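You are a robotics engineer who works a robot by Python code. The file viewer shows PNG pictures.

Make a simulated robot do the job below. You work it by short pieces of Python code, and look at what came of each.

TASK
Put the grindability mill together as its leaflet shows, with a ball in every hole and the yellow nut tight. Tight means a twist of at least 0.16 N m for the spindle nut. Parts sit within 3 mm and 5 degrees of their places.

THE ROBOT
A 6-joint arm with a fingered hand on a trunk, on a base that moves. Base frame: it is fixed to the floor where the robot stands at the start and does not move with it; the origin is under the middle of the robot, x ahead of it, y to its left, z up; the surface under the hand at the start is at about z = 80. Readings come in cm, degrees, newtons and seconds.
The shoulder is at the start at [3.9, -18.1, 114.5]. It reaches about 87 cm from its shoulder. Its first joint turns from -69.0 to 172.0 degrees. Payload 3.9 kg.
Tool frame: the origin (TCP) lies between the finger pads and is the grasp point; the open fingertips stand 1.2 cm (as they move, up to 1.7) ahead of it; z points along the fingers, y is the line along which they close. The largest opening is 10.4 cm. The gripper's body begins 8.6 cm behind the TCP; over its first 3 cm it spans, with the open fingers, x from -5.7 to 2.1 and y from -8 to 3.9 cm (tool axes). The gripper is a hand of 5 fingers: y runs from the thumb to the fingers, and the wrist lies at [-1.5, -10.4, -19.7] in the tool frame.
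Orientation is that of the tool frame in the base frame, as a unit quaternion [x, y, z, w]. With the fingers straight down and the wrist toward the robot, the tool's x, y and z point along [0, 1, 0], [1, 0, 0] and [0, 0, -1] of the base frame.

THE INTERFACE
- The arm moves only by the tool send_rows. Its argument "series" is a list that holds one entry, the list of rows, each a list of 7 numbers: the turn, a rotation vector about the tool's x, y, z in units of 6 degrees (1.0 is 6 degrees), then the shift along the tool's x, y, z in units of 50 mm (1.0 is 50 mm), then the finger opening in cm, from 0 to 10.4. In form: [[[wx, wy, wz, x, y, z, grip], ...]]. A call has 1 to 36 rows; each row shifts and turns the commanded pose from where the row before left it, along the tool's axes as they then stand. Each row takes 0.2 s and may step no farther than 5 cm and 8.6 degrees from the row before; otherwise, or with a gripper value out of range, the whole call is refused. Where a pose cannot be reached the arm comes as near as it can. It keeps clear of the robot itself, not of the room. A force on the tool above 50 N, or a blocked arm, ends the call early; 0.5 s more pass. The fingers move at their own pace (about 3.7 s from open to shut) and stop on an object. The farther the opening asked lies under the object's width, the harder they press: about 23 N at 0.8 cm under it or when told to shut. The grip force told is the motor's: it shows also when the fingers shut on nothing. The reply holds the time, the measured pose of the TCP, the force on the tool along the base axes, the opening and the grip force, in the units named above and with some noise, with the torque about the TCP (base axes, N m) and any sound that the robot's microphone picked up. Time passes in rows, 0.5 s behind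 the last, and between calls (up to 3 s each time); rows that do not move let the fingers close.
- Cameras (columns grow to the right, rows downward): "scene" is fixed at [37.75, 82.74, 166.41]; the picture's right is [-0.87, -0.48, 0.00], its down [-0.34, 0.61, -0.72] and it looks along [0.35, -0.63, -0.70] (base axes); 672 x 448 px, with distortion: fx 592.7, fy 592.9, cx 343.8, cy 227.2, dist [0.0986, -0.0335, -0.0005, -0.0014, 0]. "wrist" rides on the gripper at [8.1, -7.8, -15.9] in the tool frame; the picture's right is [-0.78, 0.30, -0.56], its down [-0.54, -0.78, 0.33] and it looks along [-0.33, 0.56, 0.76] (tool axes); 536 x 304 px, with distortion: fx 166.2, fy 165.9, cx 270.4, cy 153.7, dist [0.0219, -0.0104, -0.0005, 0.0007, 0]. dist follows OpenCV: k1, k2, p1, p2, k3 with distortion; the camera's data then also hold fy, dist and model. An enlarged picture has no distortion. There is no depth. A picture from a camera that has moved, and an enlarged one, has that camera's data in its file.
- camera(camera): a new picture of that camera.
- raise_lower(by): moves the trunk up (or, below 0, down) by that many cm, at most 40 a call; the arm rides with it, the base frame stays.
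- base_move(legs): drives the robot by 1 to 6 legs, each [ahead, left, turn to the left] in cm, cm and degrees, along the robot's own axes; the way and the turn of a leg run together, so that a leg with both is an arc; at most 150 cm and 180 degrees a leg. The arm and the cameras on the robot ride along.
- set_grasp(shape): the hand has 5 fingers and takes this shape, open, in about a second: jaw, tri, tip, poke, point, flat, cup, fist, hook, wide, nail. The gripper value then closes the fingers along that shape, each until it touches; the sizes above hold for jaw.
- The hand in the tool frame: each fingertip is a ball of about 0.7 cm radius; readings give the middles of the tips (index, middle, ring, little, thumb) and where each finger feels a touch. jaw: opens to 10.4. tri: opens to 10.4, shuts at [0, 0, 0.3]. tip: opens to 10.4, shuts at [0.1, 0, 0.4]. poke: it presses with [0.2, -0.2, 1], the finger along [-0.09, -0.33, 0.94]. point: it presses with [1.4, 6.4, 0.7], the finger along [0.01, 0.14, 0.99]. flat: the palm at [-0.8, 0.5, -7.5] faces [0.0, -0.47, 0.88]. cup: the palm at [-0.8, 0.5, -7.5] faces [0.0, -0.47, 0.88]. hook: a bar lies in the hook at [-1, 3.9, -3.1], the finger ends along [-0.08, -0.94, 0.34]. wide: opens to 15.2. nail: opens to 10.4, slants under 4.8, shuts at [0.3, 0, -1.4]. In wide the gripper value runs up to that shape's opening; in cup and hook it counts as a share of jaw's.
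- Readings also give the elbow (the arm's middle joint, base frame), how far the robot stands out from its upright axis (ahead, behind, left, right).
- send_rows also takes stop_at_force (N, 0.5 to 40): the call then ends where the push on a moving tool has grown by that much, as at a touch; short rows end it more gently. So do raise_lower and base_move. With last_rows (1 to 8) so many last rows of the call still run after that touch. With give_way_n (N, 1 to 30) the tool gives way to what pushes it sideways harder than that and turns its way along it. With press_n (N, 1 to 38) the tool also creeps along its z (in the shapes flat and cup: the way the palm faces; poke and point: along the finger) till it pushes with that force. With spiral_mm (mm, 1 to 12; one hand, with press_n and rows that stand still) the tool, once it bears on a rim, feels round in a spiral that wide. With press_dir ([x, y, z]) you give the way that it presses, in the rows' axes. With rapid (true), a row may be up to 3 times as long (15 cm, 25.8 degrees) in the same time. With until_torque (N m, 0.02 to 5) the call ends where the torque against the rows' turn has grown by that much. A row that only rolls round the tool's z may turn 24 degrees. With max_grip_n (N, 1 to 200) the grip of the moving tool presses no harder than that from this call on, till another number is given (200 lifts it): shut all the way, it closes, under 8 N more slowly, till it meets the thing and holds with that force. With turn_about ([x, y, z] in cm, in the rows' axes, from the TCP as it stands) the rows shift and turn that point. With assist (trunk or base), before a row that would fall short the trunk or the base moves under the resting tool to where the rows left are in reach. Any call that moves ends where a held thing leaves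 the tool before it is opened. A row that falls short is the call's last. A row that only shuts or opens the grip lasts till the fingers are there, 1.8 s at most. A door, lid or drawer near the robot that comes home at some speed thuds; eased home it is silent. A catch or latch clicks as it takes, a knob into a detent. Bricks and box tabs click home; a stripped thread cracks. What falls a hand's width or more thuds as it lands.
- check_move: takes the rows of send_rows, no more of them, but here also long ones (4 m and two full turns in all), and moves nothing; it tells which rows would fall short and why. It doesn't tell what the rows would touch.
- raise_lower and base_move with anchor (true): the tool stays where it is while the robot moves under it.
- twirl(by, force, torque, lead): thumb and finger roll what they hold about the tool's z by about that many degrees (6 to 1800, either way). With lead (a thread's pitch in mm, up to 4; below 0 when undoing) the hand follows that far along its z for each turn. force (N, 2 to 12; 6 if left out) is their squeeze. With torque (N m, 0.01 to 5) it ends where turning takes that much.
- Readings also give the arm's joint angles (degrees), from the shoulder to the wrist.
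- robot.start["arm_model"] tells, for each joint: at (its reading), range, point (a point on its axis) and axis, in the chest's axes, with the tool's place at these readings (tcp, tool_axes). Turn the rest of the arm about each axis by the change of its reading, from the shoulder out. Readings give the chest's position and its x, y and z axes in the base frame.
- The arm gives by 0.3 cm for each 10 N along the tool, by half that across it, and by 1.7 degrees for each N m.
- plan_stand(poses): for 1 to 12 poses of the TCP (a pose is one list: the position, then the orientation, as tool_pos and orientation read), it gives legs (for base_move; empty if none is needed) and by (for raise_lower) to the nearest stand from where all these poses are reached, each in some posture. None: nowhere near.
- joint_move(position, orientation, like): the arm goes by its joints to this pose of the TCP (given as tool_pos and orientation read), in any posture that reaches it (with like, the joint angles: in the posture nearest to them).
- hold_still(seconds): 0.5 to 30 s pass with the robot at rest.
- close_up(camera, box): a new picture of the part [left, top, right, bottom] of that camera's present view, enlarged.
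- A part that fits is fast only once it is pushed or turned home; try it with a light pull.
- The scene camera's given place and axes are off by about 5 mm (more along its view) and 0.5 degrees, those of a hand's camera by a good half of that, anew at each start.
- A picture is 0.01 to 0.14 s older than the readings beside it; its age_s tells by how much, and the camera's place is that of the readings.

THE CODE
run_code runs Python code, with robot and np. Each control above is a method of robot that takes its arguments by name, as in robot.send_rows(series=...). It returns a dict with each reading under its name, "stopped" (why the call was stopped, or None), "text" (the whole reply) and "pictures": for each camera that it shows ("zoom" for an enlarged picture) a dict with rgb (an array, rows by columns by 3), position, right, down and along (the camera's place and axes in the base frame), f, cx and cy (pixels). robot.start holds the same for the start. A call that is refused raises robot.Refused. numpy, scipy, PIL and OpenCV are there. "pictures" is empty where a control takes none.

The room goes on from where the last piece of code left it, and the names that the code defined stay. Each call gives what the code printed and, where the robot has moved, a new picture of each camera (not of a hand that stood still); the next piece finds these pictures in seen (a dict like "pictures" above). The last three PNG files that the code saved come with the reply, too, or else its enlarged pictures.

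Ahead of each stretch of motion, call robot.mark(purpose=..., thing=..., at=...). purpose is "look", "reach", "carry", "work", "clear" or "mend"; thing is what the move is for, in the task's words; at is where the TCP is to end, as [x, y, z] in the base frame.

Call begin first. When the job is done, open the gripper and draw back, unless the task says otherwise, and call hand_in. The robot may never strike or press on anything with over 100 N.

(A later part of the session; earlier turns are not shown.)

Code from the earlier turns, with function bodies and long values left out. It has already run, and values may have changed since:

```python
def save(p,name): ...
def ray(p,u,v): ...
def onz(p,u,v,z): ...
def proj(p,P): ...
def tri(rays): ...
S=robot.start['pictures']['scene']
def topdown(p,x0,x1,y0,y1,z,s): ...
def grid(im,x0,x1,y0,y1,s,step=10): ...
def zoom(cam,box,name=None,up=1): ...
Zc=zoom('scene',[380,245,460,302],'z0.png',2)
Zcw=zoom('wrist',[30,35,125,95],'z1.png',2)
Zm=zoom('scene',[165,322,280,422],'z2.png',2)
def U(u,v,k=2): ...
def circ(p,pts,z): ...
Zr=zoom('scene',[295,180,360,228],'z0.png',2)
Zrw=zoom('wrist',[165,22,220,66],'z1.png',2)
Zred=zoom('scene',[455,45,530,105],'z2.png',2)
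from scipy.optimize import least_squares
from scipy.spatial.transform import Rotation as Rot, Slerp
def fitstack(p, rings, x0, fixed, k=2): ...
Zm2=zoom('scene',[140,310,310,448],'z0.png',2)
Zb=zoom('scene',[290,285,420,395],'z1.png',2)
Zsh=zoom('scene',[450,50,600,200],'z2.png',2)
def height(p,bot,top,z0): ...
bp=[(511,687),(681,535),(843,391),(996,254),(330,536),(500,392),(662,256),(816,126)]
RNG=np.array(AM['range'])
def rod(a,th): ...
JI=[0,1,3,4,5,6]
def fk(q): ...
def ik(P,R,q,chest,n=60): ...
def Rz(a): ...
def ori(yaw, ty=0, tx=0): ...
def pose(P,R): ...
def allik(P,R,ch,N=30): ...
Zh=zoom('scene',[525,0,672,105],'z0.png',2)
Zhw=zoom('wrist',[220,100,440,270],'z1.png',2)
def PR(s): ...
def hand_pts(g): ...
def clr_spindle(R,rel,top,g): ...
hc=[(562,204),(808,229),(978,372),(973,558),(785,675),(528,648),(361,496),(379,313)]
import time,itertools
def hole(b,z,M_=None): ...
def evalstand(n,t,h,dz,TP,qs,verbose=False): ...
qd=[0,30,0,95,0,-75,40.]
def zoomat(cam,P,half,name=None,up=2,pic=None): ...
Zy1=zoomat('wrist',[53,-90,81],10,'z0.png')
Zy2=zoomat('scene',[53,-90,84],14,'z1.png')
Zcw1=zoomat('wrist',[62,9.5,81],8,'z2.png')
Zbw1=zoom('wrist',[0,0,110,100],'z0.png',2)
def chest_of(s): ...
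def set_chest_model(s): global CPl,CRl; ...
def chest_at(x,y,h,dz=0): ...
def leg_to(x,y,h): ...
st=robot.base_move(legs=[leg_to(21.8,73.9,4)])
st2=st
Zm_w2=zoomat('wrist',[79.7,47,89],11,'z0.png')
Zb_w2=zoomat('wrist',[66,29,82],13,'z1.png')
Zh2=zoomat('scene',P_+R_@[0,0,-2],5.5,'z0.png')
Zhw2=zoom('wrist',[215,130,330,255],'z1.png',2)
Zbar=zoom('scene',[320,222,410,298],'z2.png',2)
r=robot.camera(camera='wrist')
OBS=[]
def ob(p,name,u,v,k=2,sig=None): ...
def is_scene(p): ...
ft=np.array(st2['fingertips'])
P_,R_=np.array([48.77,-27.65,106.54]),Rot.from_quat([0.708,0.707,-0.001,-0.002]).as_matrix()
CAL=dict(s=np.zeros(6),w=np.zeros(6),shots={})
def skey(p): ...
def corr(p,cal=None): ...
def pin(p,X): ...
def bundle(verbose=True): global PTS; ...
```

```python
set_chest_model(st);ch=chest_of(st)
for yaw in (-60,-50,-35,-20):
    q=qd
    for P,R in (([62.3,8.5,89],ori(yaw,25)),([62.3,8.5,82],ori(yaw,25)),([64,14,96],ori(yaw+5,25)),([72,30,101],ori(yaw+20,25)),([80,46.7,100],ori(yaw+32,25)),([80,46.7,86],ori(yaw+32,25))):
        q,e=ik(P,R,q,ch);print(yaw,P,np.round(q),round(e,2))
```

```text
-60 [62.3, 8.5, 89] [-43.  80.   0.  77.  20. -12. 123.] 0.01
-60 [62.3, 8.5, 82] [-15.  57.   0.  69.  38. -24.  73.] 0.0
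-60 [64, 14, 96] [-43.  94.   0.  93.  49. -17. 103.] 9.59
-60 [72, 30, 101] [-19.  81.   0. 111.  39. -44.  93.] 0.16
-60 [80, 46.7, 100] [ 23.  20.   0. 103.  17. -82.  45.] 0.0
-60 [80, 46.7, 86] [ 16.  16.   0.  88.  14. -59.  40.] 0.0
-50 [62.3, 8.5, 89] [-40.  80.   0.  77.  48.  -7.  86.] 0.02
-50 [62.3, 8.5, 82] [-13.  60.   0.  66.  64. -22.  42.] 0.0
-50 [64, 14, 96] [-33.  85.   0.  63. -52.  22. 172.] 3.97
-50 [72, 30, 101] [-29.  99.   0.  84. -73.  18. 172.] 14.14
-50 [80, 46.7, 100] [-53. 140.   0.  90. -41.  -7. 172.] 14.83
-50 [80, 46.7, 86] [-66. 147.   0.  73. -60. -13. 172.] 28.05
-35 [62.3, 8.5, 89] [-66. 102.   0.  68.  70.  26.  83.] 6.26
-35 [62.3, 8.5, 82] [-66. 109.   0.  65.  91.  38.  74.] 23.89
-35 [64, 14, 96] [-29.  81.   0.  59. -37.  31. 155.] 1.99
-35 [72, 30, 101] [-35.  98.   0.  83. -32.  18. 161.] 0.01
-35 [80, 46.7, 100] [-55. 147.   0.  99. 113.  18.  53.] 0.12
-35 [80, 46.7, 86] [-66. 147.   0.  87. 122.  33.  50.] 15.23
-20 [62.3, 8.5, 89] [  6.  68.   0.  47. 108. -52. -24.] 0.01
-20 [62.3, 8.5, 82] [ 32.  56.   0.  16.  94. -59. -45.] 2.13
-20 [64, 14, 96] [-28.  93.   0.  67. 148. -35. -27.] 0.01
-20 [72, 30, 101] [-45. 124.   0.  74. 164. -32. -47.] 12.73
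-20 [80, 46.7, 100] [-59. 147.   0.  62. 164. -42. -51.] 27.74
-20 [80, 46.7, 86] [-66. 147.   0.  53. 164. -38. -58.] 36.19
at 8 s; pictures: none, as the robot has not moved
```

```python
def mkpath(P0,R0,g0,wps,v=3.5,w=7.5,acc=1.2,blend=3.0,vend=None):
    # wps: list of (P,R,g[,blend]); returns list of (P,R,g) per row
    Ps=[np.array(P0,float)]+[np.array(x[0],float) for x in wps];Rs=[R0]+[x[1] for x in wps];gs=[g0]+[x[2] for x in wps]
    bl=[0]+[x[3] if len(x)>3 else blend for x in wps]
    Q=[Rot.from_matrix(R).as_quat() for R in Rs]
    for i in range(1,len(Q)):
        if Q[i]@Q[i-1]<0: Q[i]=-Q[i]
    k=2*np.degrees(1)*v/w
    X=[np.r_[p,k*q,g] for p,q,g in zip(Ps,Q,gs)];pts=[X[0]]
    for i in range(1,len(X)-1):
        a=X[i-1]-X[i];b=X[i+1]-X[i];la=np.linalg.norm(a[:7]);lb=np.linalg.norm(b[:7])
        A=X[i]+a*min(bl[i]/la,.5 if i>1 else 1);Bq=X[i]+b*min(bl[i]/lb,.5 if i<len(X)-2 else 1)
        pts+=[(1-s)**2*A+2*s*(1-s)*X[i]+s*s*Bq for s in np.linspace(0,1,12)]
    pts.append(X[-1]);pts=np.array(pts)
    ds=np.maximum(np.linalg.norm(np.diff(pts[:,:3],axis=0),axis=1),np.linalg.norm(np.diff(pts[:,3:7],axis=0),axis=1))+1e-9
    s=np.r_[0,np.cumsum(ds)];L=s[-1];n=1
    while True:
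        i=np.arange(n);steps=np.minimum(v,np.minimum(acc*(i+.7),(vend or acc)*(n-i-.4)))
        if steps.sum()>=L:break
        n+=1
    ss=np.cumsum(steps)*L/steps.sum();Y=np.stack([np.interp(ss,s,pts[:,j]) for j in range(8)],1)
    return [(y[:3],Rot.from_quat(y[3:7]).as_matrix(),y[7]) for y in Y]
def torows(P,R,path):
    rows=[]
    for p,r,g in path:
        rows.append([float(x) for x in np.r_[np.degrees(Rot.from_matrix(R.T@r).as_rotvec())/6,R.T@(p-P)/5,g]]);P,R=p,r
    return rows
def jcheck(path,q=None,ch=None,verbose=False):
    q=np.array(st['joint angles'] if q is None else q,float);ch=ch or chest_of(st);em=0;dq=0;m=99;ez=999;s6=999
    for p,r,g in path:
        q2,e=ik(p,r,q,ch);em=max(em,e);dq=max(dq,np.abs(q2-q).max());q=q2
        m=min(m,np.minimum(q-RNG[:,0],RNG[:,1]-q)[JI].min());el=ch[0]+ch[1]@fk(q)[2][2];ez=min(ez,el[2]);s6=min(s6,abs(q[5]))
        if verbose: print(p,np.round(q),round(e,2),el)
    return dict(n=len(path),err=round(float(em),2),dq=round(dq),margin=round(m),elz=round(ez),q6=round(s6),q=np.round(q))
GRIP=10.4
def brief(s): print('stopped:',s['stopped'],'| t',s['clock'],s['tool_pos'],'F',s['wrist_force'],'T',s['ft_torque'],'gap',s['finger_gap'],'gf',s['grasp_force'],'q',s['joint angles'])
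KNOWN=('clock','tool_pos','orientation','wrist_force','ft_torque','finger_gap','grasp_force','shape','fingertips','joint angles','elbow','trunk travel','robot x','stands out','chest position','chest axes')
def extra(s):
    for l in s['text'].split('\n'):
        if not l.startswith(KNOWN): print('  >',l)
def send(rows,**kw):
    global st,GRIP
    for i in range(0,len(rows),36):
        st=robot.send_rows(series=[rows[i:i+36]],**kw);GRIP=rows[min(i+35,len(rows)-1)][6];brief(st);extra(st)
        if st['stopped']:break
    return st
def go(wps,dry=False,still=0,opts={},**kw):
    P,R=PR(st);path=mkpath(P,R,GRIP,wps,**kw);c=jcheck(path,verbose=dry==2)
    if dry or c['err']>.5: print(c)
    rows=torows(P,R,path)+[[0,0,0,0,0,0,float(path[-1][2])]]*still
    if dry: print(robot.check_move(series=[rows[:36]])['text']);return
    assert c['err']<.8
    send(rows,**opts);P,R=PR(st)
    print('  miss',P-wps[-1][0],np.degrees(Rot.from_matrix(R@wps[-1][1].T).as_rotvec()))
    return st
for yaw in (-70,-60,-40,-35,-30,-25):
  for dy in (-13,32):
    R=ori(yaw,25);q,e=ik([62.3,8.5,82],R,qd,ch);R2=ori(yaw+dy,25)
    path=mkpath([62.3,8.5,82],R,3,[([62.3,8.5,87],R,3),([74,36,101],R2,3,6),([80,46.7,101],R2,3,1),([80,46.7,86],R2,3)])
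    print(yaw,dy,np.round(q),jcheck(path,q))
```

```text
-70 -13 [-15.  55.   0.  70.  22. -30.  93.] {'n': 21, 'err': 0.01, 'dq': 13, 'margin': 18, 'elz': 99, 'q6': 30, 'q': array([ 22.,  -2.,   0.,  74., -39., -73., 100.])}
-70 32 [-15.  55.   0.  70.  22. -30.  93.] {'n': 21, 'err': 16.34, 'dq': 14, 'margin': 0, 'elz': 111, 'q6': 25, 'q': array([-66., 147.,   0.,  88.,  -8., -30., 172.])}
-60 -13 [-15.  57.   0.  69.  38. -24.  73.] {'n': 21, 'err': 14.8, 'dq': 20, 'margin': 0, 'elz': 112, 'q6': 22, 'q': array([-66., 147.,   0.,  98.,  37., -41., 172.])}
-60 32 [-15.  57.   0.  69.  38. -24.  73.] {'n': 21, 'err': 19.4, 'dq': 22, 'margin': 0, 'elz': 112, 'q6': 13, 'q': array([-66., 147.,   0.,  82., -26., -23., 172.])}
-40 -13 [ -5.  61.   0.  57.  91. -29.   7.] {'n': 21, 'err': 28.27, 'dq': 76, 'margin': 0, 'elz': 101, 'q6': 1, 'q': array([  15.,   27.,    0.,   88., -164.,   58.,  172.])}
-40 32 [ -5.  61.   0.  57.  91. -29.   7.] {'n': 21, 'err': 14.95, 'dq': 44, 'margin': 0, 'elz': 114, 'q6': 2, 'q': array([-66., 147.,   0.,  89., 131.,  33.,  47.])}
-35 -13 [  0.  61.   0.  51.  98. -35.  -8.] {'n': 21, 'err': 26.37, 'dq': 74, 'margin': 0, 'elz': 102, 'q6': 1, 'q': array([  17.,   28.,    0.,   85., -164.,   59.,  172.])}
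-35 32 [  0.  61.   0.  51.  98. -35.  -8.] {'n': 21, 'err': 0.02, 'dq': 12, 'margin': 35, 'elz': 102, 'q6': 16, 'q': array([ 21.,  23.,   0.,  81.,  42., -63.,   9.])}
-30 -13 [  8.  59.   0.  42. 101. -43. -21.] {'n': 21, 'err': 39.25, 'dq': 104, 'margin': 0, 'elz': 113, 'q6': 3, 'q': array([-66., 147.,   0.,  91.,  -0., -32., 172.])}
-30 32 [  8.  59.   0.  42. 101. -43. -21.] {'n': 21, 'err': 0.02, 'dq': 10, 'margin': 34, 'elz': 102, 'q6': 29, 'q': array([ 23.,  24.,   0.,  78.,  46., -65.,   3.])}
-25 -13 [ 27.  57.   0.  22.  96. -53. -38.] {'n': 21, 'err': 37.79, 'dq': 86, 'margin': 0, 'elz': 114, 'q6': 1, 'q': array([-66., 147.,   0.,  93., 164.,  36.,  34.])}
-25 32 [ 27.  57.   0.  22.  96. -53. -38.] {'n': 21, 'err': 0.01, 'dq': 12, 'margin': 30, 'elz': 103, 'q6': 38, 'q': array([ 26.,  25.,   0.,  75.,  50., -67.,  -4.])}
at 8 s; pictures: none, as the robot has not moved
```

```python
Rc=ori(-32,25);Ppre=np.array([62.6,11.5,89.5])
qg,e=ik([62.3,8.5,82],Rc,qd,ch);qp,e=ik(Ppre,Rc,qg,ch);print(qg,qp,e)
qn=np.array(st['joint angles'])
for s in np.linspace(0,1,9):
    p,r,ps,_=fk(qn+(qp-qn)*s);print(ch[0]+ch[1]@p,ch[0]+ch[1]@ps[2],(ch[1]@r)[:,2])
```

```text
[  4.78  59.95   0.    45.78 100.1  -39.49 -15.51] [-30.06  84.05   0.    73.15 123.15 -18.3    0.82] 0.013712218482353662
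[ 70.51  50.28 124.32] [ 31.51  39.   156.55] [ 0.07  0.01 -1.  ]
[ 73.36  46.73 123.6 ] [ 32.73  35.39 153.51] [ 0.09  0.1  -0.99]
[ 75.56  42.3  121.84] [ 33.52  32.16 149.98] [ 0.11  0.18 -0.98]
[ 76.89  37.2  118.93] [ 33.81  29.36 146.06] [ 0.14  0.24 -0.96]
[ 77.09  31.66 114.84] [ 33.57  27.06 141.86] [ 0.16  0.3  -0.94]
[ 75.95  26.   109.65] [ 32.77  25.29 137.51] [ 0.19  0.34 -0.92]
[ 73.24  20.53 103.52] [ 31.42  24.08 133.11] [ 0.21  0.36 -0.91]
[68.82 15.59 96.69] [ 29.54  23.46 128.81] [ 0.22  0.36 -0.9 ]
[62.61 11.5  89.5 ] [ 27.17  23.44 124.7 ] [ 0.22  0.36 -0.91]
at 8 s; pictures: none, as the robot has not moved
```

```python
for Pp in ([64,13,88],[65,15,89],[66,14,89],[66,16,88],[64,11,87],[65,13,87.5]):
    path=mkpath([62.3,8.5,82],Rc,3,[([62.3,8.5,84.5],Rc,3,1.5),(Pp,Rc,3)],v=1.5);print(Pp);print(jcheck(path,qg,verbose=Pp==[65,13,87.5]))
```

```text
[64, 13, 88]
{'n': 7, 'err': 0.01, 'dq': 6, 'margin': 44, 'elz': 113, 'q6': 22, 'q': array([-22.,  75.,   0.,  75.,  98., -22.,  16.])}
[65, 15, 89]
{'n': 9, 'err': 0.01, 'dq': 7, 'margin': 40, 'elz': 113, 'q6': 18, 'q': array([-26.,  78.,   0.,  81.,  89., -18.,  30.])}
[66, 14, 89]
{'n': 8, 'err': 0.0, 'dq': 6, 'margin': 47, 'elz': 113, 'q6': 26, 'q': array([-16.,  72.,   0.,  76.,  87., -26.,  23.])}
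[66, 16, 88]
{'n': 9, 'err': 0.0, 'dq': 6, 'margin': 47, 'elz': 113, 'q6': 24, 'q': array([-19.,  71.,   0.,  80.,  79., -24.,  31.])}
[64, 11, 87]
{'n': 6, 'err': 0.0, 'dq': 5, 'margin': 46, 'elz': 113, 'q6': 30, 'q': array([-12.,  69.,   0.,  67.,  98., -30.,   6.])}
[65, 13, 87.5]
[62.3   8.5  82.77] [  2.  61.   0.  49. 101. -39. -13.] 0.0 [ 29.52  27.5  113.39]
[62.42  8.69 84.11] [ -2.  64.   0.  54. 102. -37.  -9.] 0.0 [ 28.43  26.74 114.47]
[62.87  9.45 85.13] [ -6.  66.   0.  59. 101. -34.  -4.] 0.0 [ 27.54  26.16 115.42]
[63.48 10.47 85.81] [ -9.  67.   0.  63.  99. -32.   2.] 0.0 [ 26.96  25.81 116.08]
[64.09 11.49 86.49] [-12.  69.   0.  68.  96. -30.   8.] 0.0 [ 26.54  25.51 116.71]
[64.71 12.51 87.17] [-14.  70.   0.  71.  93. -28.  14.] 0.0 [ 26.25  25.25 117.31]
[65.  13.  87.5] [-15.  70.   0.  73.  91. -27.  16.] 0.0 [ 26.14  25.14 117.57]
{'n': 7, 'err': 0.0, 'dq': 6, 'margin': 47, 'elz': 113, 'q6': 27, 'q': array([-15.,  70.,   0.,  73.,  91., -27.,  16.])}
at 8 s; pictures: none, as the robot has not moved
```

```python
Ppre=np.array([65,13,88.]);qp,e=ik(Ppre,Rc,qg,ch)
robot.mark(purpose='reach',thing='ball cage',at=[62.3,8.5,82.0])
st=robot.joint_move(position=Ppre.tolist(),orientation=Rot.from_matrix(Rc).as_quat().tolist(),like=qp.tolist());print(st['text'])
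st3=st
Zc3=zoomat('wrist',[62.3,8.5,81],6,'z0.png')
Zb3=zoomat('wrist',[65,22,81.7],6,'z1.png')
Zh3=zoomat('scene',[64,11,86],9,'z2.png')
P_,R_=PR(st);ft=np.array(st['fingertips'])
print((proj(corr(Zh3),P_+ft@R_.T)+.5)*2-.5,(proj(corr(Zc3),PTS['cage'])+.5)*2-.5)
```

```text
clock: 11.3
tool_pos: [65.06, 12.79, 87.73]
orientation: [0.854, 0.473, 0.19, -0.108]
wrist_force: [0.3, 0.5, -0.7]
ft_torque: [0.02, 0.01, -0.01]
finger_gap: 10.4
grasp_force: 0.0
shape: tip
fingertips: [[0.02, 5.79, 0.16], [-0.89, -0.29, -4.71], [-2.46, -0.73, -5.48], [-3.6, -0.9, -6.02], [-0.01, -5.97, 0.2]]
joint angles: [-17.8, 72.8, 0.0, 74.7, 92.9, -25.2, 18.1]
elbow: [26.25, 24.82, 118.84]
trunk travel left (down, up): [-39.4, 6.3]
robot x, y, heading: [21.17, 74.08, 4.3]
stands out: [44.9, 29.4, 28.4, 73.3]
chest position: [18.7, 73.41, 129.13]
chest axes: [[0.9972, 0.0741, -0.0115], [-0.0741, 0.9972, 0.0047], [0.0118, -0.0038, 0.9999]]
[[445.2  296.81]
 [746.   291.51]
 [833.64 273.63]
 [892.1  256.8 ]
 [769.58 677.96]] [[544.56 288.11]]
at 11 s; pictures: scene, wrist, z0.png, z1.png, z2.png
```

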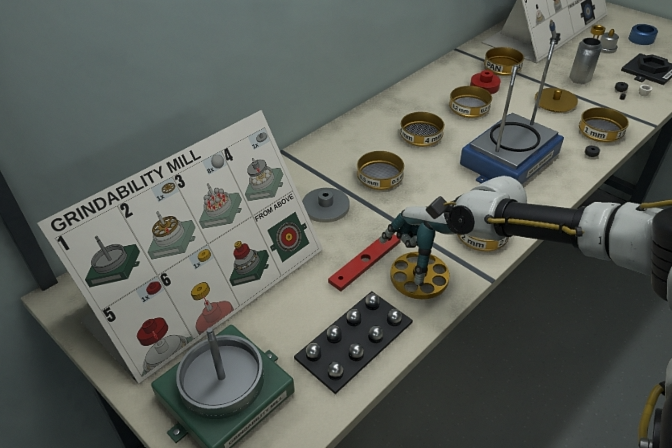

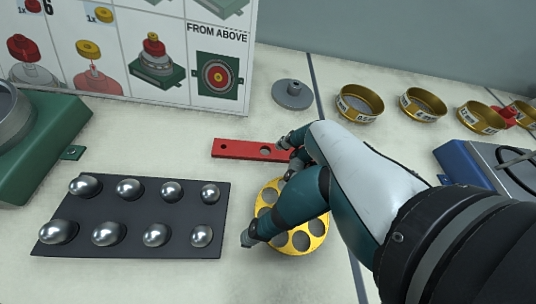

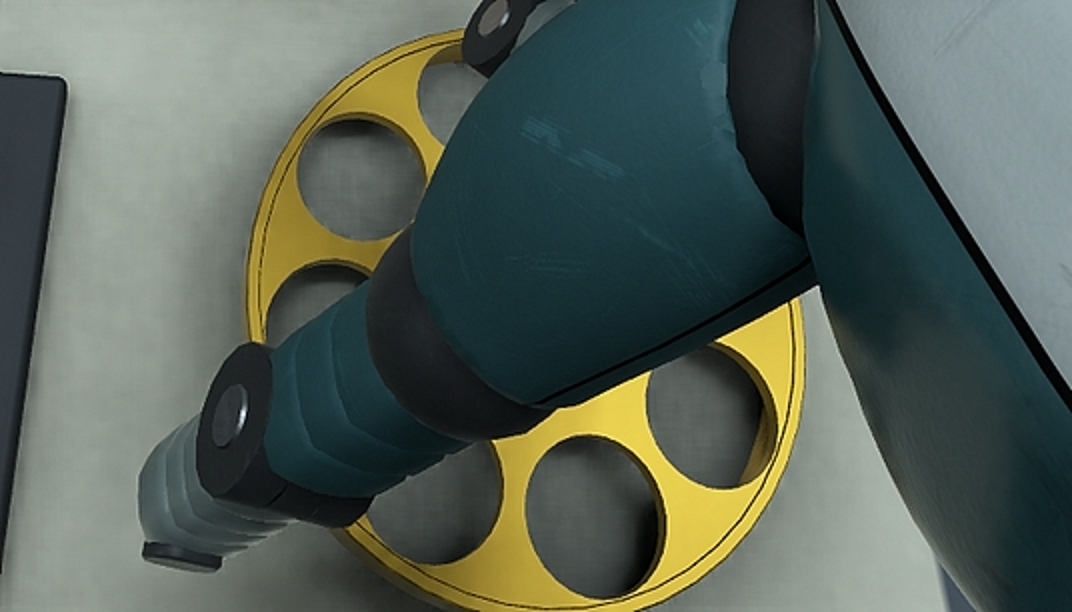

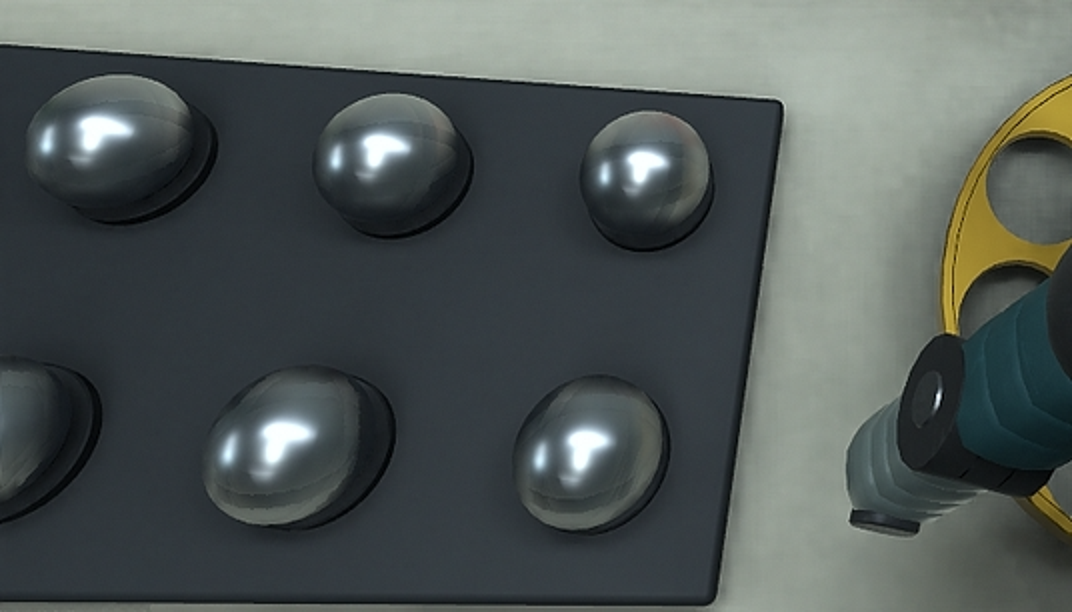

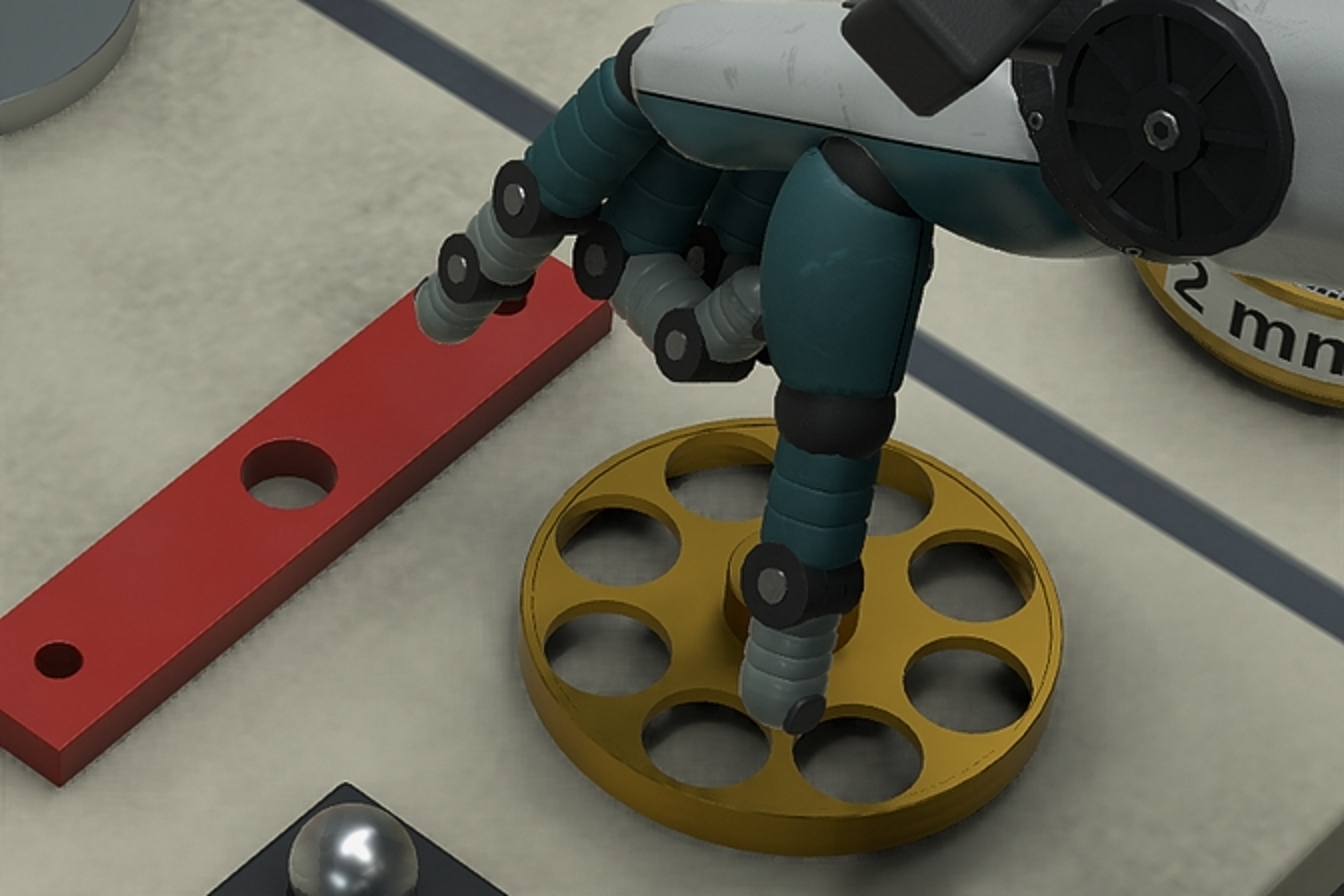

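```python
def obball(p,name,u,v):
    z=(PTS[name]-p['position'])@p['along'];c=np.array([p['cx'],p['cy']]);uv=c+(np.array(U(u,v))-c)*(1-(1.27/z)**2);OBS.append((p,name,tuple(uv),None))
for n,q in dict(b5=(113,141),b6=(386,158),b7=(644,172),b2=(284,445),b3=(589,452)).items(): obball(Zb3,n,*q)
Hc=np.array([onz(corr(Zc),*U(*q),80.9) for q in hc]);pr=(proj(corr(Zc3),Hc)+.5)*2-.5
for q in [(362,177),(595,517),(711,414)]:
    i=np.argmin(np.linalg.norm(pr-q,axis=1));print(i,pr[i],q);ob(Zc3,f'h{i}',*q);ob(Zc,f'h{i}',*hc[i])
P_,R_=PR(st);ft=np.array(st['fingertips'])
ob(Zh3,P_+R_@ft[0],448,310,sig=.1);ob(Zh3,P_+R_@ft[4],781,690,sig=.1)
Zr3=zoom('wrist',[200,70,330,170],'z0.png',2)
Zm3=zoom('wrist',[20,135,170,260],'z1.png',2)
Zred3=zoom('wrist',[450,85,536,150],'z2.png',2)
bundle()
```

```text
6 [356.75 188.47] (362, 177)
3 [591.66 530.56] (595, 517)
2 [707.51 426.64] (711, 414)
rms 2.9255323195741063 max 17.972411741688052 
s [-0.02 -0.2  -0.1   0.17 -0.15  0.15] [0.19 0.25 0.2  0.14 0.11 0.12] 
w [-0.07  0.13 -0.03 -0.14 -0.07 -0.06] [0.1  0.08 0.15 0.11 0.14 0.1 ]
[ 38.41 -19.84 139.22] [-0.03 -0.01 -0.   -0.05  0.05  0.07]
[ 41.07 -19.75 122.44] [-0.03  0.03  0.07 -0.05  0.01 -0.08]
[ 41.08 -19.72 122.48] [-0.03 -0.02  0.03 -0.01 -0.04 -0.02]
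[ 58.71  17.39 105.55] [ 0.05  0.09 -0.21 -0.04 -0.02 -0.2 ]
[ 61.24  57.45 139.35] [ 0.01 -0.04  0.06  0.06 -0.05  0.18]
b0 [65.63 35.95 81.79] [0.1  0.12 0.18]
b1 [64.35 31.12 81.78] [0.09 0.12 0.18]
b2 [63.07 26.27 81.74] [0.09 0.12 0.17]
b3 [61.81 21.31 81.62] [0.09 0.13 0.17]
b4 [70.71 34.59 81.73] [0.1  0.12 0.18]
b5 [69.45 29.74 81.69] [0.1  0.12 0.18]
b6 [68.18 24.88 81.65] [0.09 0.12 0.17]
b7 [66.9  19.99 81.62] [0.09 0.13 0.18]
bar0 [73.25 10.42 80.72] [0.09 0.13 0.17]
bar1 [74.98 17.43 80.75] [0.1  0.13 0.18]
bar2 [71.55  3.37 80.64] [0.09 0.13 0.18]
boltL [82.88 55.83 78.32] [0.49 0.24 1.21]
boltR [77.28 38.32 80.43] [0.11 0.12 0.19]
boltS [ 61.64 -25.05  79.9 ] [0.1  0.18 0.23]
cage [62.27  8.91 81.9 ] [0.08 0.13 0.16]
h2 [59.79  4.24 77.98] [0.22 1.05 2.07]
h3 [58.49  7.74 78.64] [0.12 0.66 1.71]
h6 [65.51 10.79 79.56] [0.13 0.32 0.45]
ring [88.59 -0.2  82.8 ] [0.11 0.14 0.2 ]
rod [ 60.64 -28.81 106.52] [0.11 0.17 0.16]
sp [80.94 46.26 94.32] [0.8  0.61 1.59]
vess [ 53.35 -83.07  88.84] [0.18 0.74 0.53]
at 11 s; pictures: z0.png, z1.png, z2.png
```

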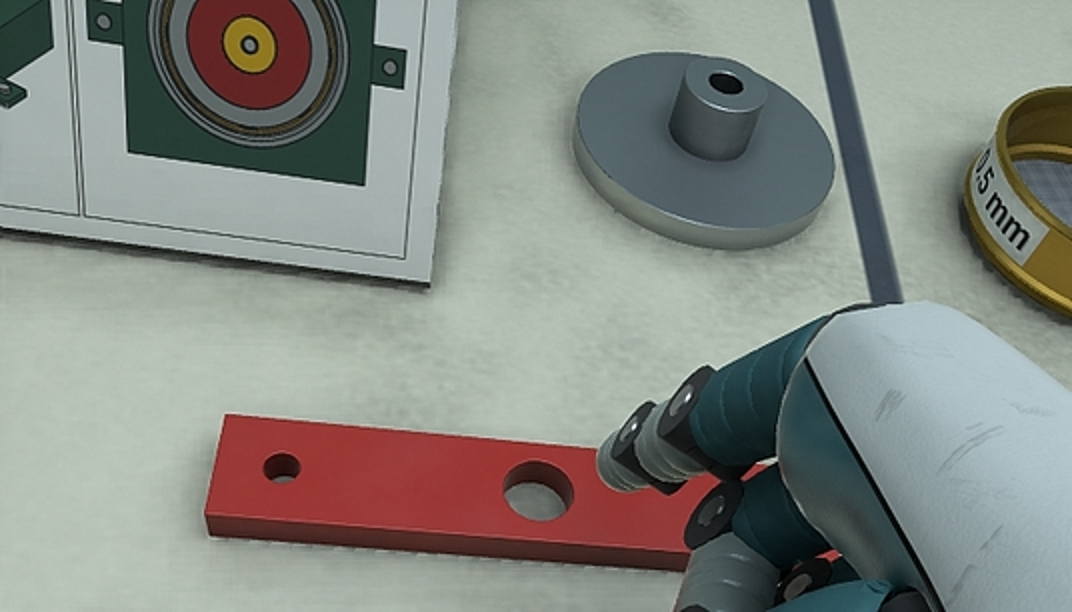

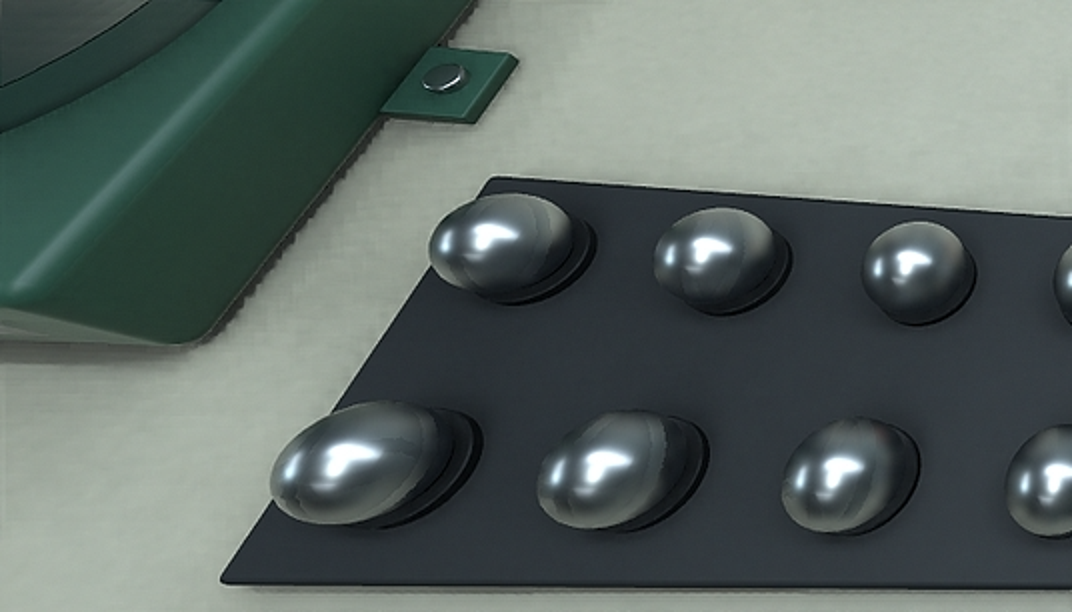

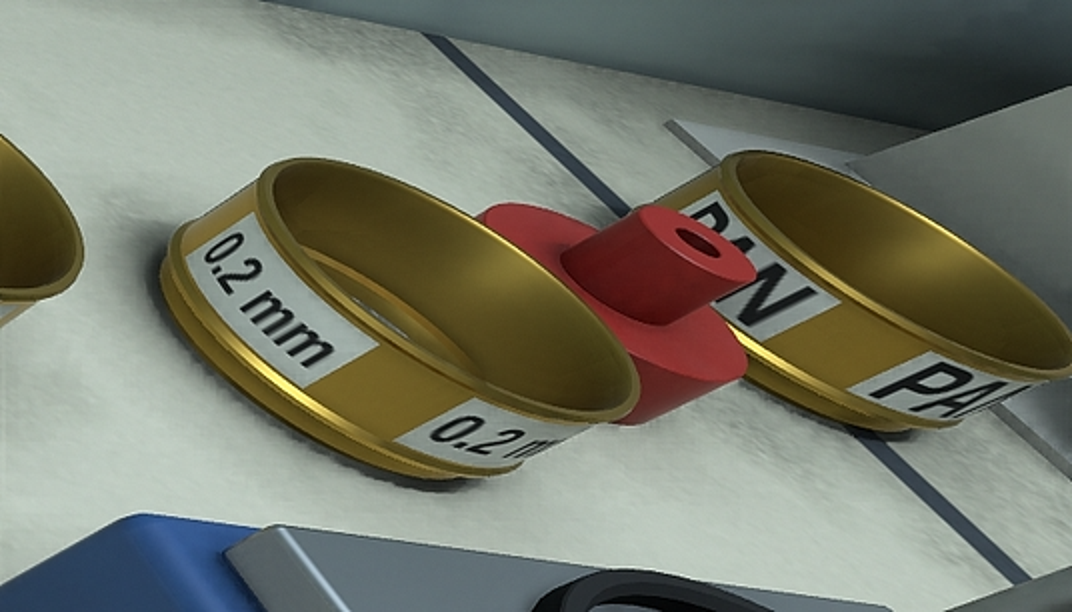

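```python
ob(Zr3,'ring',726,83);ob(Zr3,'bar0',538,491);ob(Zr3,'bar1',281,468);ob(Zm3,'boltR',442,76)
for n,q in dict(b4=(501,243),b0=(363,462),b1=(603,469)).items(): obball(Zm3,n,*q)
ob(Zred3,'red',698,241);ob(Zred,'red',591,419)
_ls=least_squares
import scipy.optimize as so
def least_squares(f,x0,**kw):
    if 'max_nfev' in kw:
        s=so.least_squares(f,x0,method='lm',max_nfev=6*(len(x0)+1));kw['x_scale']='jac';kw['max_nfev']=6;return so.least_squares(f,s.x,**kw)
    return so.least_squares(f,x0,**kw)
t0=time.time();bundle();print(time.time()-t0)
P_,R_=PR(st);print(R_.T@(Zc3['position']-P_))
```

```text
rms 0.47148639903170075 max 2.726096799266566 
s [-0.19 -0.07  0.17  0.56 -0.03  0.24] [0.16 0.15 0.15 0.09 0.09 0.08] 
w [ 0.07  0.11  0.09 -0.09  0.25  0.07] [0.07 0.06 0.11 0.09 0.1  0.08]
[ 38.41 -19.84 139.22] [-0.01  0.01  0.    0.   -0.04 -0.01]
[ 41.07 -19.75 122.44] [-0.01  0.02  0.01 -0.07  0.   -0.04]
[ 41.08 -19.72 122.48] [-0.02 -0.02  0.01  0.02 -0.02  0.  ]
[ 58.71  17.39 105.55] [-0.    0.01 -0.02  0.04  0.04  0.02]
[ 61.24  57.45 139.35] [ 0.04 -0.02 -0.   -0.    0.04  0.03]
b0 [65.92 35.42 81.97] [0.08 0.09 0.13]
b1 [64.63 30.65 82.06] [0.07 0.09 0.13]
b2 [63.33 25.78 82.02] [0.07 0.09 0.12]
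b3 [62.04 20.88 81.97] [0.07 0.09 0.12]
b4 [70.97 34.07 81.97] [0.08 0.09 0.13]
b5 [69.69 29.21 81.92] [0.07 0.09 0.13]
b6 [68.39 24.39 81.93] [0.07 0.09 0.12]
b7 [67.1  19.55 81.95] [0.07 0.09 0.12]
bar0 [73.46  9.9  81.07] [0.07 0.09 0.12]
bar1 [75.2  16.91 81.1 ] [0.08 0.09 0.13]
bar2 [71.72  2.91 81.08] [0.07 0.1  0.12]
boltL [82.29 55.6  80.73] [0.15 0.1  0.27]
boltR [77.54 37.78 80.7 ] [0.09 0.09 0.14]
boltS [ 61.72 -25.27  80.68] [0.09 0.15 0.16]
cage [62.5   8.42 82.24] [0.07 0.09 0.11]
h2 [59.54  5.72 81.16] [0.07 0.13 0.16]
h3 [58.44  8.57 81.14] [0.06 0.11 0.14]
h6 [65.37 11.16 81.08] [0.07 0.11 0.14]
red [ 75.11 -65.24  83.89] [0.15 0.54 0.31]
ring [88.75 -0.75 83.23] [0.08 0.1  0.13]
rod [ 60.7  -29.16 106.97] [0.08 0.12 0.11]
sp [79.95 46.71 96.95] [0.14 0.12 0.25]
vess [ 53.07 -81.09  90.8 ] [0.14 0.5  0.31]
1.07112717628479
[  8.07  -7.91 -15.86]
at 11 s; pictures: none, as the robot has not moved
```

```python
PC=np.array([.05,0,.4])
def tcp_for(X,R): return np.array(X,float)-R@PC
Pg=tcp_for([62.5,8.43,82.03],Rc)
go([(Pg+[0,0,2.5],Rc,4.2,1.5),(Pg,Rc,4.2)],v=1.2,acc=.5,opts=dict(stop_at_force=4),still=2);print(st['fingertips'])
def look(P,half=5,cams=('wrist','scene')):
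    return [zoomat(c,P,half,f'z{i}.png') for i,c in enumerate(cams)]
Za,Zb_=look([62.5,8.43,82.3],5)
P_,R_=PR(st);print(P_+np.array(st['fingertips'])@R_.T)
```

```text
stopped: None | t 16.2 [62.38, 8.46, 82.73] F [0.3, -0.3, 0.6] T [0.03, -0.04, -0.03] gap 4.14 gf 0.0 q [-0.8, 62.4, 0.0, 51.7, 101.7, -36.6, -11.3]
  > mean force: [-0.29, 0.0, -0.16]
  > joints allow a turn about the tool's z of: [0.0, 0.0]
  miss [-0.01  0.21  0.36] [-0.02 -0.26  0.17]
[[-0.01, 2.85, 0.44], [-0.86, -0.47, -4.84], [-2.46, -0.73, -5.48], [-3.57, -0.84, -6.22], [0.03, -2.91, 0.32]]
[[64.9   7.11 82.34]
 [60.47  6.31 86.75]
 [59.35  4.98 86.64]
 [58.56  3.92 86.84]
 [59.99 10.13 82.44]]
at 16 s; pictures: scene, wrist, z0.png, z1.png
```

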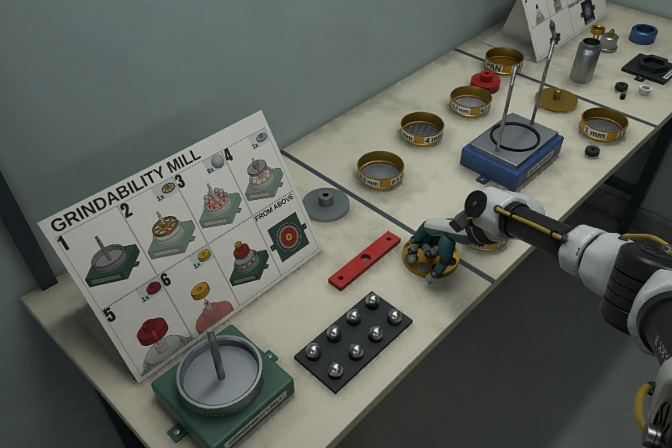

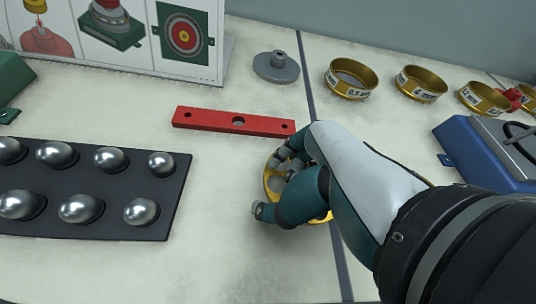

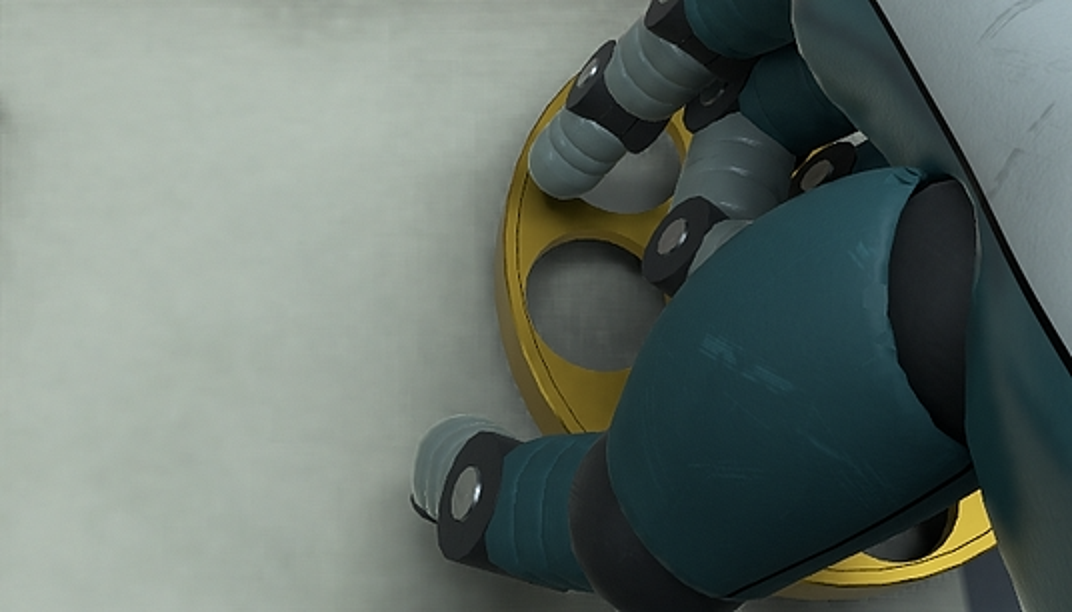

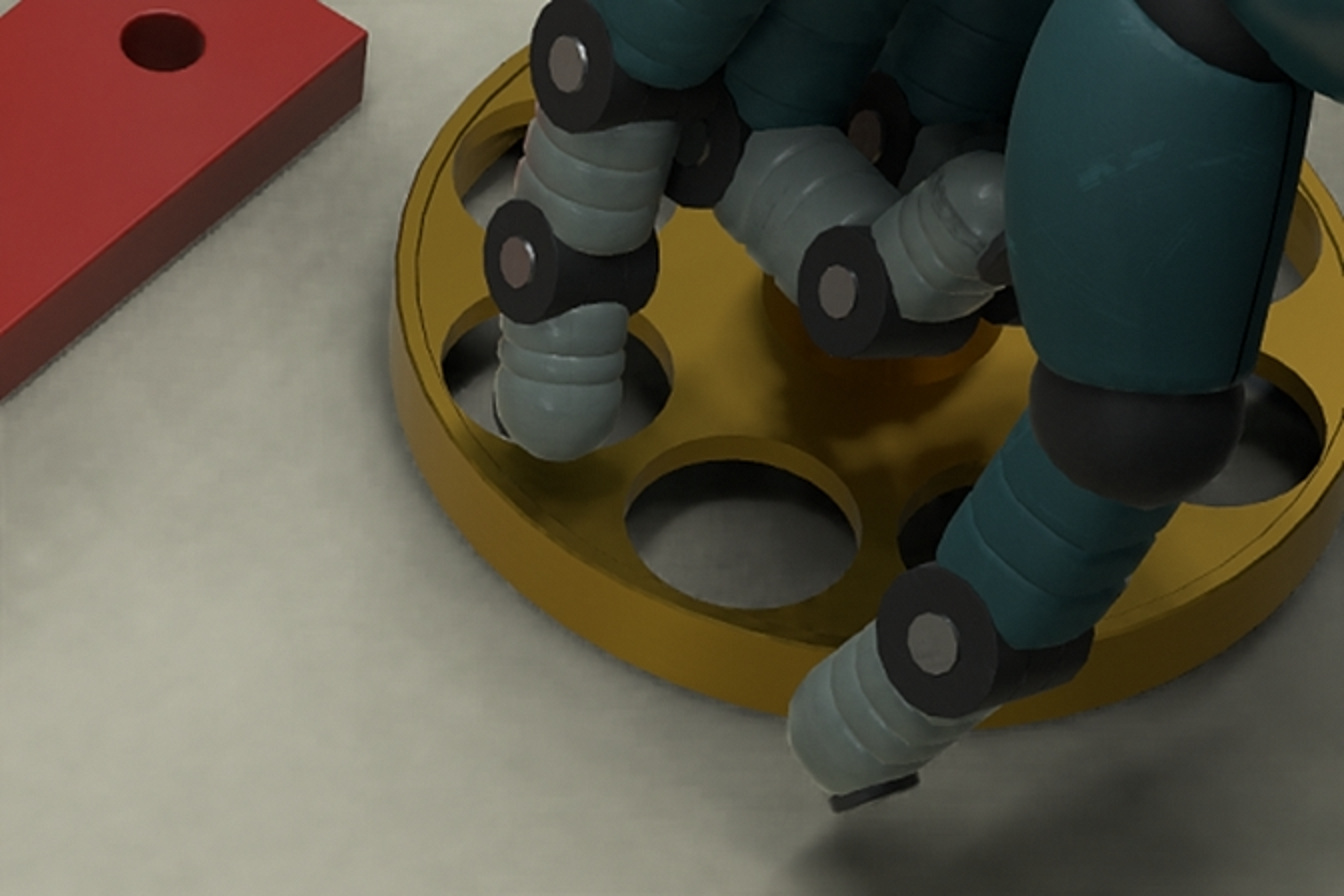

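```python
print(st['text'])
P,R=PR(st3)
for p,r,g in mkpath(P,R,10.4,[(Pg+[0,0,2.5],Rc,4.2,1.5),(Pg,Rc,4.2)],v=1.2,acc=.5): print(p,round(g,1))
Zs4=zoomat('scene',[61,3.8,81],5.5,'z0.png')
Zw4=zoomat('wrist',[61,3.8,81],7,'z1.png')
```

```text
clock: 16.2
tool_pos: [62.38, 8.46, 82.73]
orientation: [0.853, 0.475, 0.191, -0.104]
wrist_force: [0.3, -0.3, 0.6]
mean force: [-0.29, 0.0, -0.16]
ft_torque: [0.03, -0.04, -0.03]
finger_gap: 4.14
grasp_force: 0.0
shape: tip
fingertips: [[-0.01, 2.85, 0.44], [-0.86, -0.47, -4.84], [-2.46, -0.73, -5.48], [-3.57, -0.84, -6.22], [0.03, -2.91, 0.32]]
joint angles: [-0.8, 62.4, 0.0, 51.7, 101.7, -36.6, -11.3]
elbow: [28.6, 27.14, 113.85]
joints allow a turn about the tool's z of: [0.0, 0.0]
trunk travel left (down, up): [-39.4, 6.3]
robot x, y, heading: [21.17, 74.08, 4.4]
stands out: [40.0, 29.4, 28.4, 77.4]
chest position: [18.69, 73.41, 129.13]
chest axes: [[0.9972, 0.0742, -0.0114], [-0.0741, 0.9972, 0.0047], [0.0117, -0.0038, 0.9999]]
[64.91 12.53 87.56] 10.0
[64.53 11.89 87.16] 9.2
[64.   10.99 86.6 ] 7.9
[63.47 10.09 86.03] 6.7
[62.94  9.19 85.46] 5.5
[62.53  8.5  84.6 ] 4.5
[62.39  8.25 83.46] 4.2
[62.39  8.25 82.67] 4.2
[62.39  8.25 82.37] 4.2
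at 16 s; pictures: z0.png, z1.png
```

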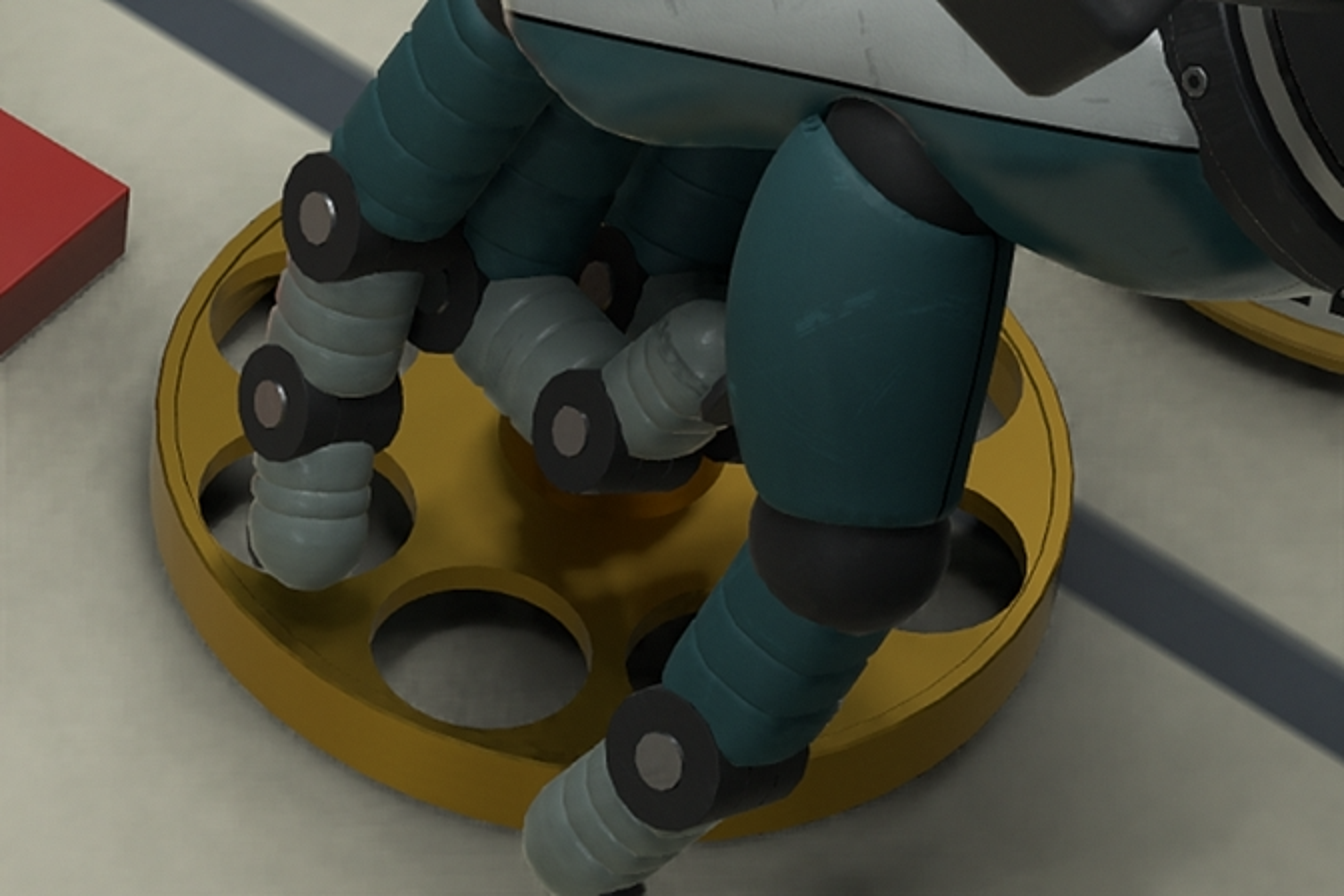

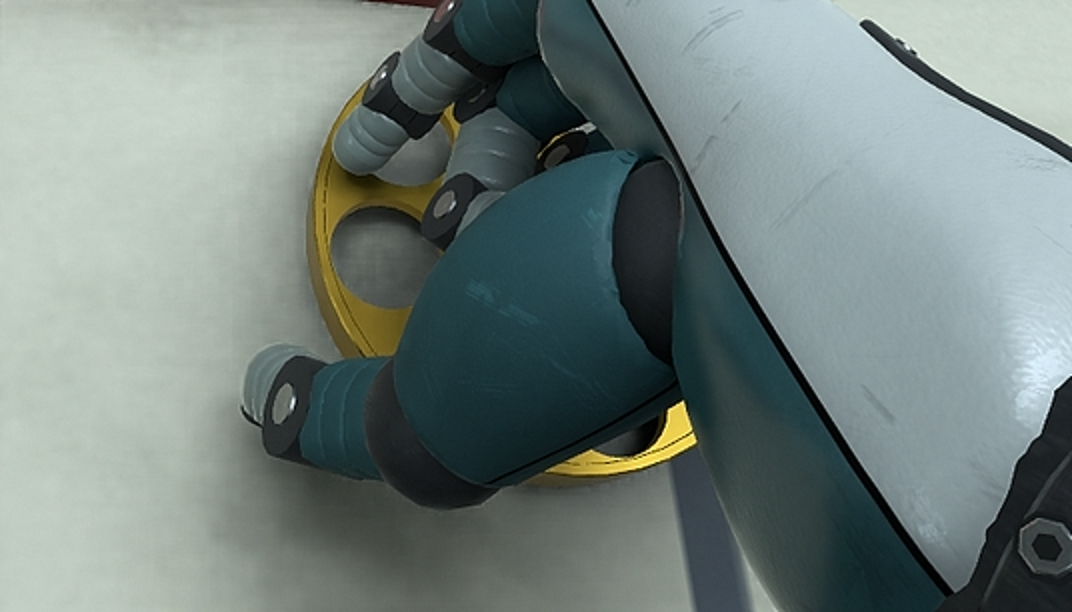

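```python
c_new=circ(corr(Zs4),[(156,410),(1072,465),(545,767),(800,745),(260,215),(1020,320),(290,655),(990,660)],81.15)
c_old=circ(corr(Zc),[(214,400),(1133,470),(630,103),(700,783),(350,660),(1000,708)],81.15)
print(c_new,c_old,onz(corr(Zs4),*U(481,646),81.13)-onz(corr(Zc),*U(528,648),81.13),onz(corr(Zs4),*U(481,646),81.13),onz(corr(Za),*U(597,304),81.13))
Xc=np.r_[c_new[0]-c_old[0]+PTS['cage'][:2],82.0];print(Xc)
ch=chest_of(st);P,R=PR(st)
for yaw in (-32,-38,-42,-46,-50):
    R1=ori(yaw,25);R2=ori(yaw+32,25);Pg=tcp_for(Xc,R1)
    p1=mkpath(P,R,4.2,[(P+[0,0,1.8],R,4.2,1.5),(Pg+[0,0,2.2],R1,4.2,1.2),(Pg,R1,4.2)],v=1.5);c=jcheck(p1);print(yaw,c)
    path=mkpath(Pg,R1,3,[(Pg+[0,0,5],R1,3),([69,22,90],ori(yaw+25,25),3,6),([75,38,101],R2,3,6),([80,46.7,101],R2,3,1),([80,46.7,86],R2,3)])
    print('    ',jcheck(path,c['q']))
```

```text
(array([62.62,  2.73]), np.float64(5.600754217290799)) (array([62.44,  8.41]), np.float64(5.600266221329158)) [ 0.04 -5.67  0.  ] [62.62  6.77 81.13] [62.63  6.92 81.13]
[62.67  2.74 82.  ]
-32 {'n': 7, 'err': 5.06, 'dq': 18, 'margin': 16, 'elz': 114, 'q6': 37, 'q': array([ 30.,  56.,   0.,  18.,  94., -52., -34.])}
     {'n': 23, 'err': 4.43, 'dq': 22, 'margin': 16, 'elz': 102, 'q6': 47, 'q': array([ 22.,  23.,   0.,  79.,  44., -64.,   5.])}
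-38 {'n': 7, 'err': 2.91, 'dq': 11, 'margin': 24, 'elz': 114, 'q6': 37, 'q': array([ 23.,  57.,   0.,  26.,  94., -45., -23.])}
     {'n': 23, 'err': 2.4, 'dq': 18, 'margin': 22, 'elz': 101, 'q6': 38, 'q': array([ 20.,  22.,   0.,  82.,  38., -62.,  13.])}
-42 {'n': 7, 'err': 1.91, 'dq': 12, 'margin': 24, 'elz': 113, 'q6': 37, 'q': array([ 20.,  57.,   0.,  29.,  92., -41., -17.])}
     {'n': 23, 'err': 0.63, 'dq': 19, 'margin': 24, 'elz': 101, 'q6': 33, 'q': array([ 19.,  21.,   0.,  84.,  34., -61.,  18.])}
-46 {'n': 7, 'err': 0.15, 'dq': 11, 'margin': 20, 'elz': 113, 'q6': 36, 'q': array([ 26.,  57.,   0.,  22.,  88., -40., -17.])}
     {'n': 23, 'err': 0.01, 'dq': 13, 'margin': 28, 'elz': 100, 'q6': 28, 'q': array([ 18.,  20.,   0.,  85.,  30., -60.,  23.])}
-50 {'n': 7, 'err': 0.02, 'dq': 6, 'margin': 35, 'elz': 112, 'q6': 32, 'q': array([ 12.,  58.,   0.,  37.,  84., -34.,   2.])}
     {'n': 23, 'err': 0.01, 'dq': 11, 'margin': 34, 'elz': 100, 'q6': 25, 'q': array([ 17.,  19.,   0.,  86.,  25., -60.,  28.])}
at 16 s; pictures: none, as the robot has not moved
```

```python
Rc=ori(-50,25);Xc=np.array([62.67,2.80,82.0]);Pg=tcp_for(Xc,Rc)
robot.mark(purpose='mend',thing='ball cage',at=Pg.tolist())
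go([(P+[0,0,1.8],R,4.2,1.5),(Pg+[0,0,2.3],Rc,4.2,1.0),(Pg,Rc,4.2)],v=1.5,acc=.6,w=5,opts=dict(stop_at_force=4),still=2)
Za,Zb_=look(Xc,4)
P_,R_=PR(st);print(P_+np.array(st['fingertips'])@R_.T)
```

```text
stopped: None | t 20.8 [62.33, 2.54, 82.27] F [-0.3, -0.2, -1.1] T [-0.01, 0.0, 0.02] gap 4.14 gf 0.0 q [6.9, 58.9, 0.0, 43.2, 83.7, -31.4, 8.3]
  > mean force: [0.11, 0.18, -0.02]
  > joints allow a turn about the tool's z of: [0.0, 0.0]
  miss [-0.18 -0.12 -0.07] [-0.11  0.02 -0.14]
[[64.29  0.46 81.87]
 [59.86  1.1  86.3 ]
 [58.37  0.19 86.2 ]
 [57.29 -0.57 86.41]
 [60.59  4.88 81.99]]
at 21 s; pictures: scene, wrist, z0.png, z1.png
```

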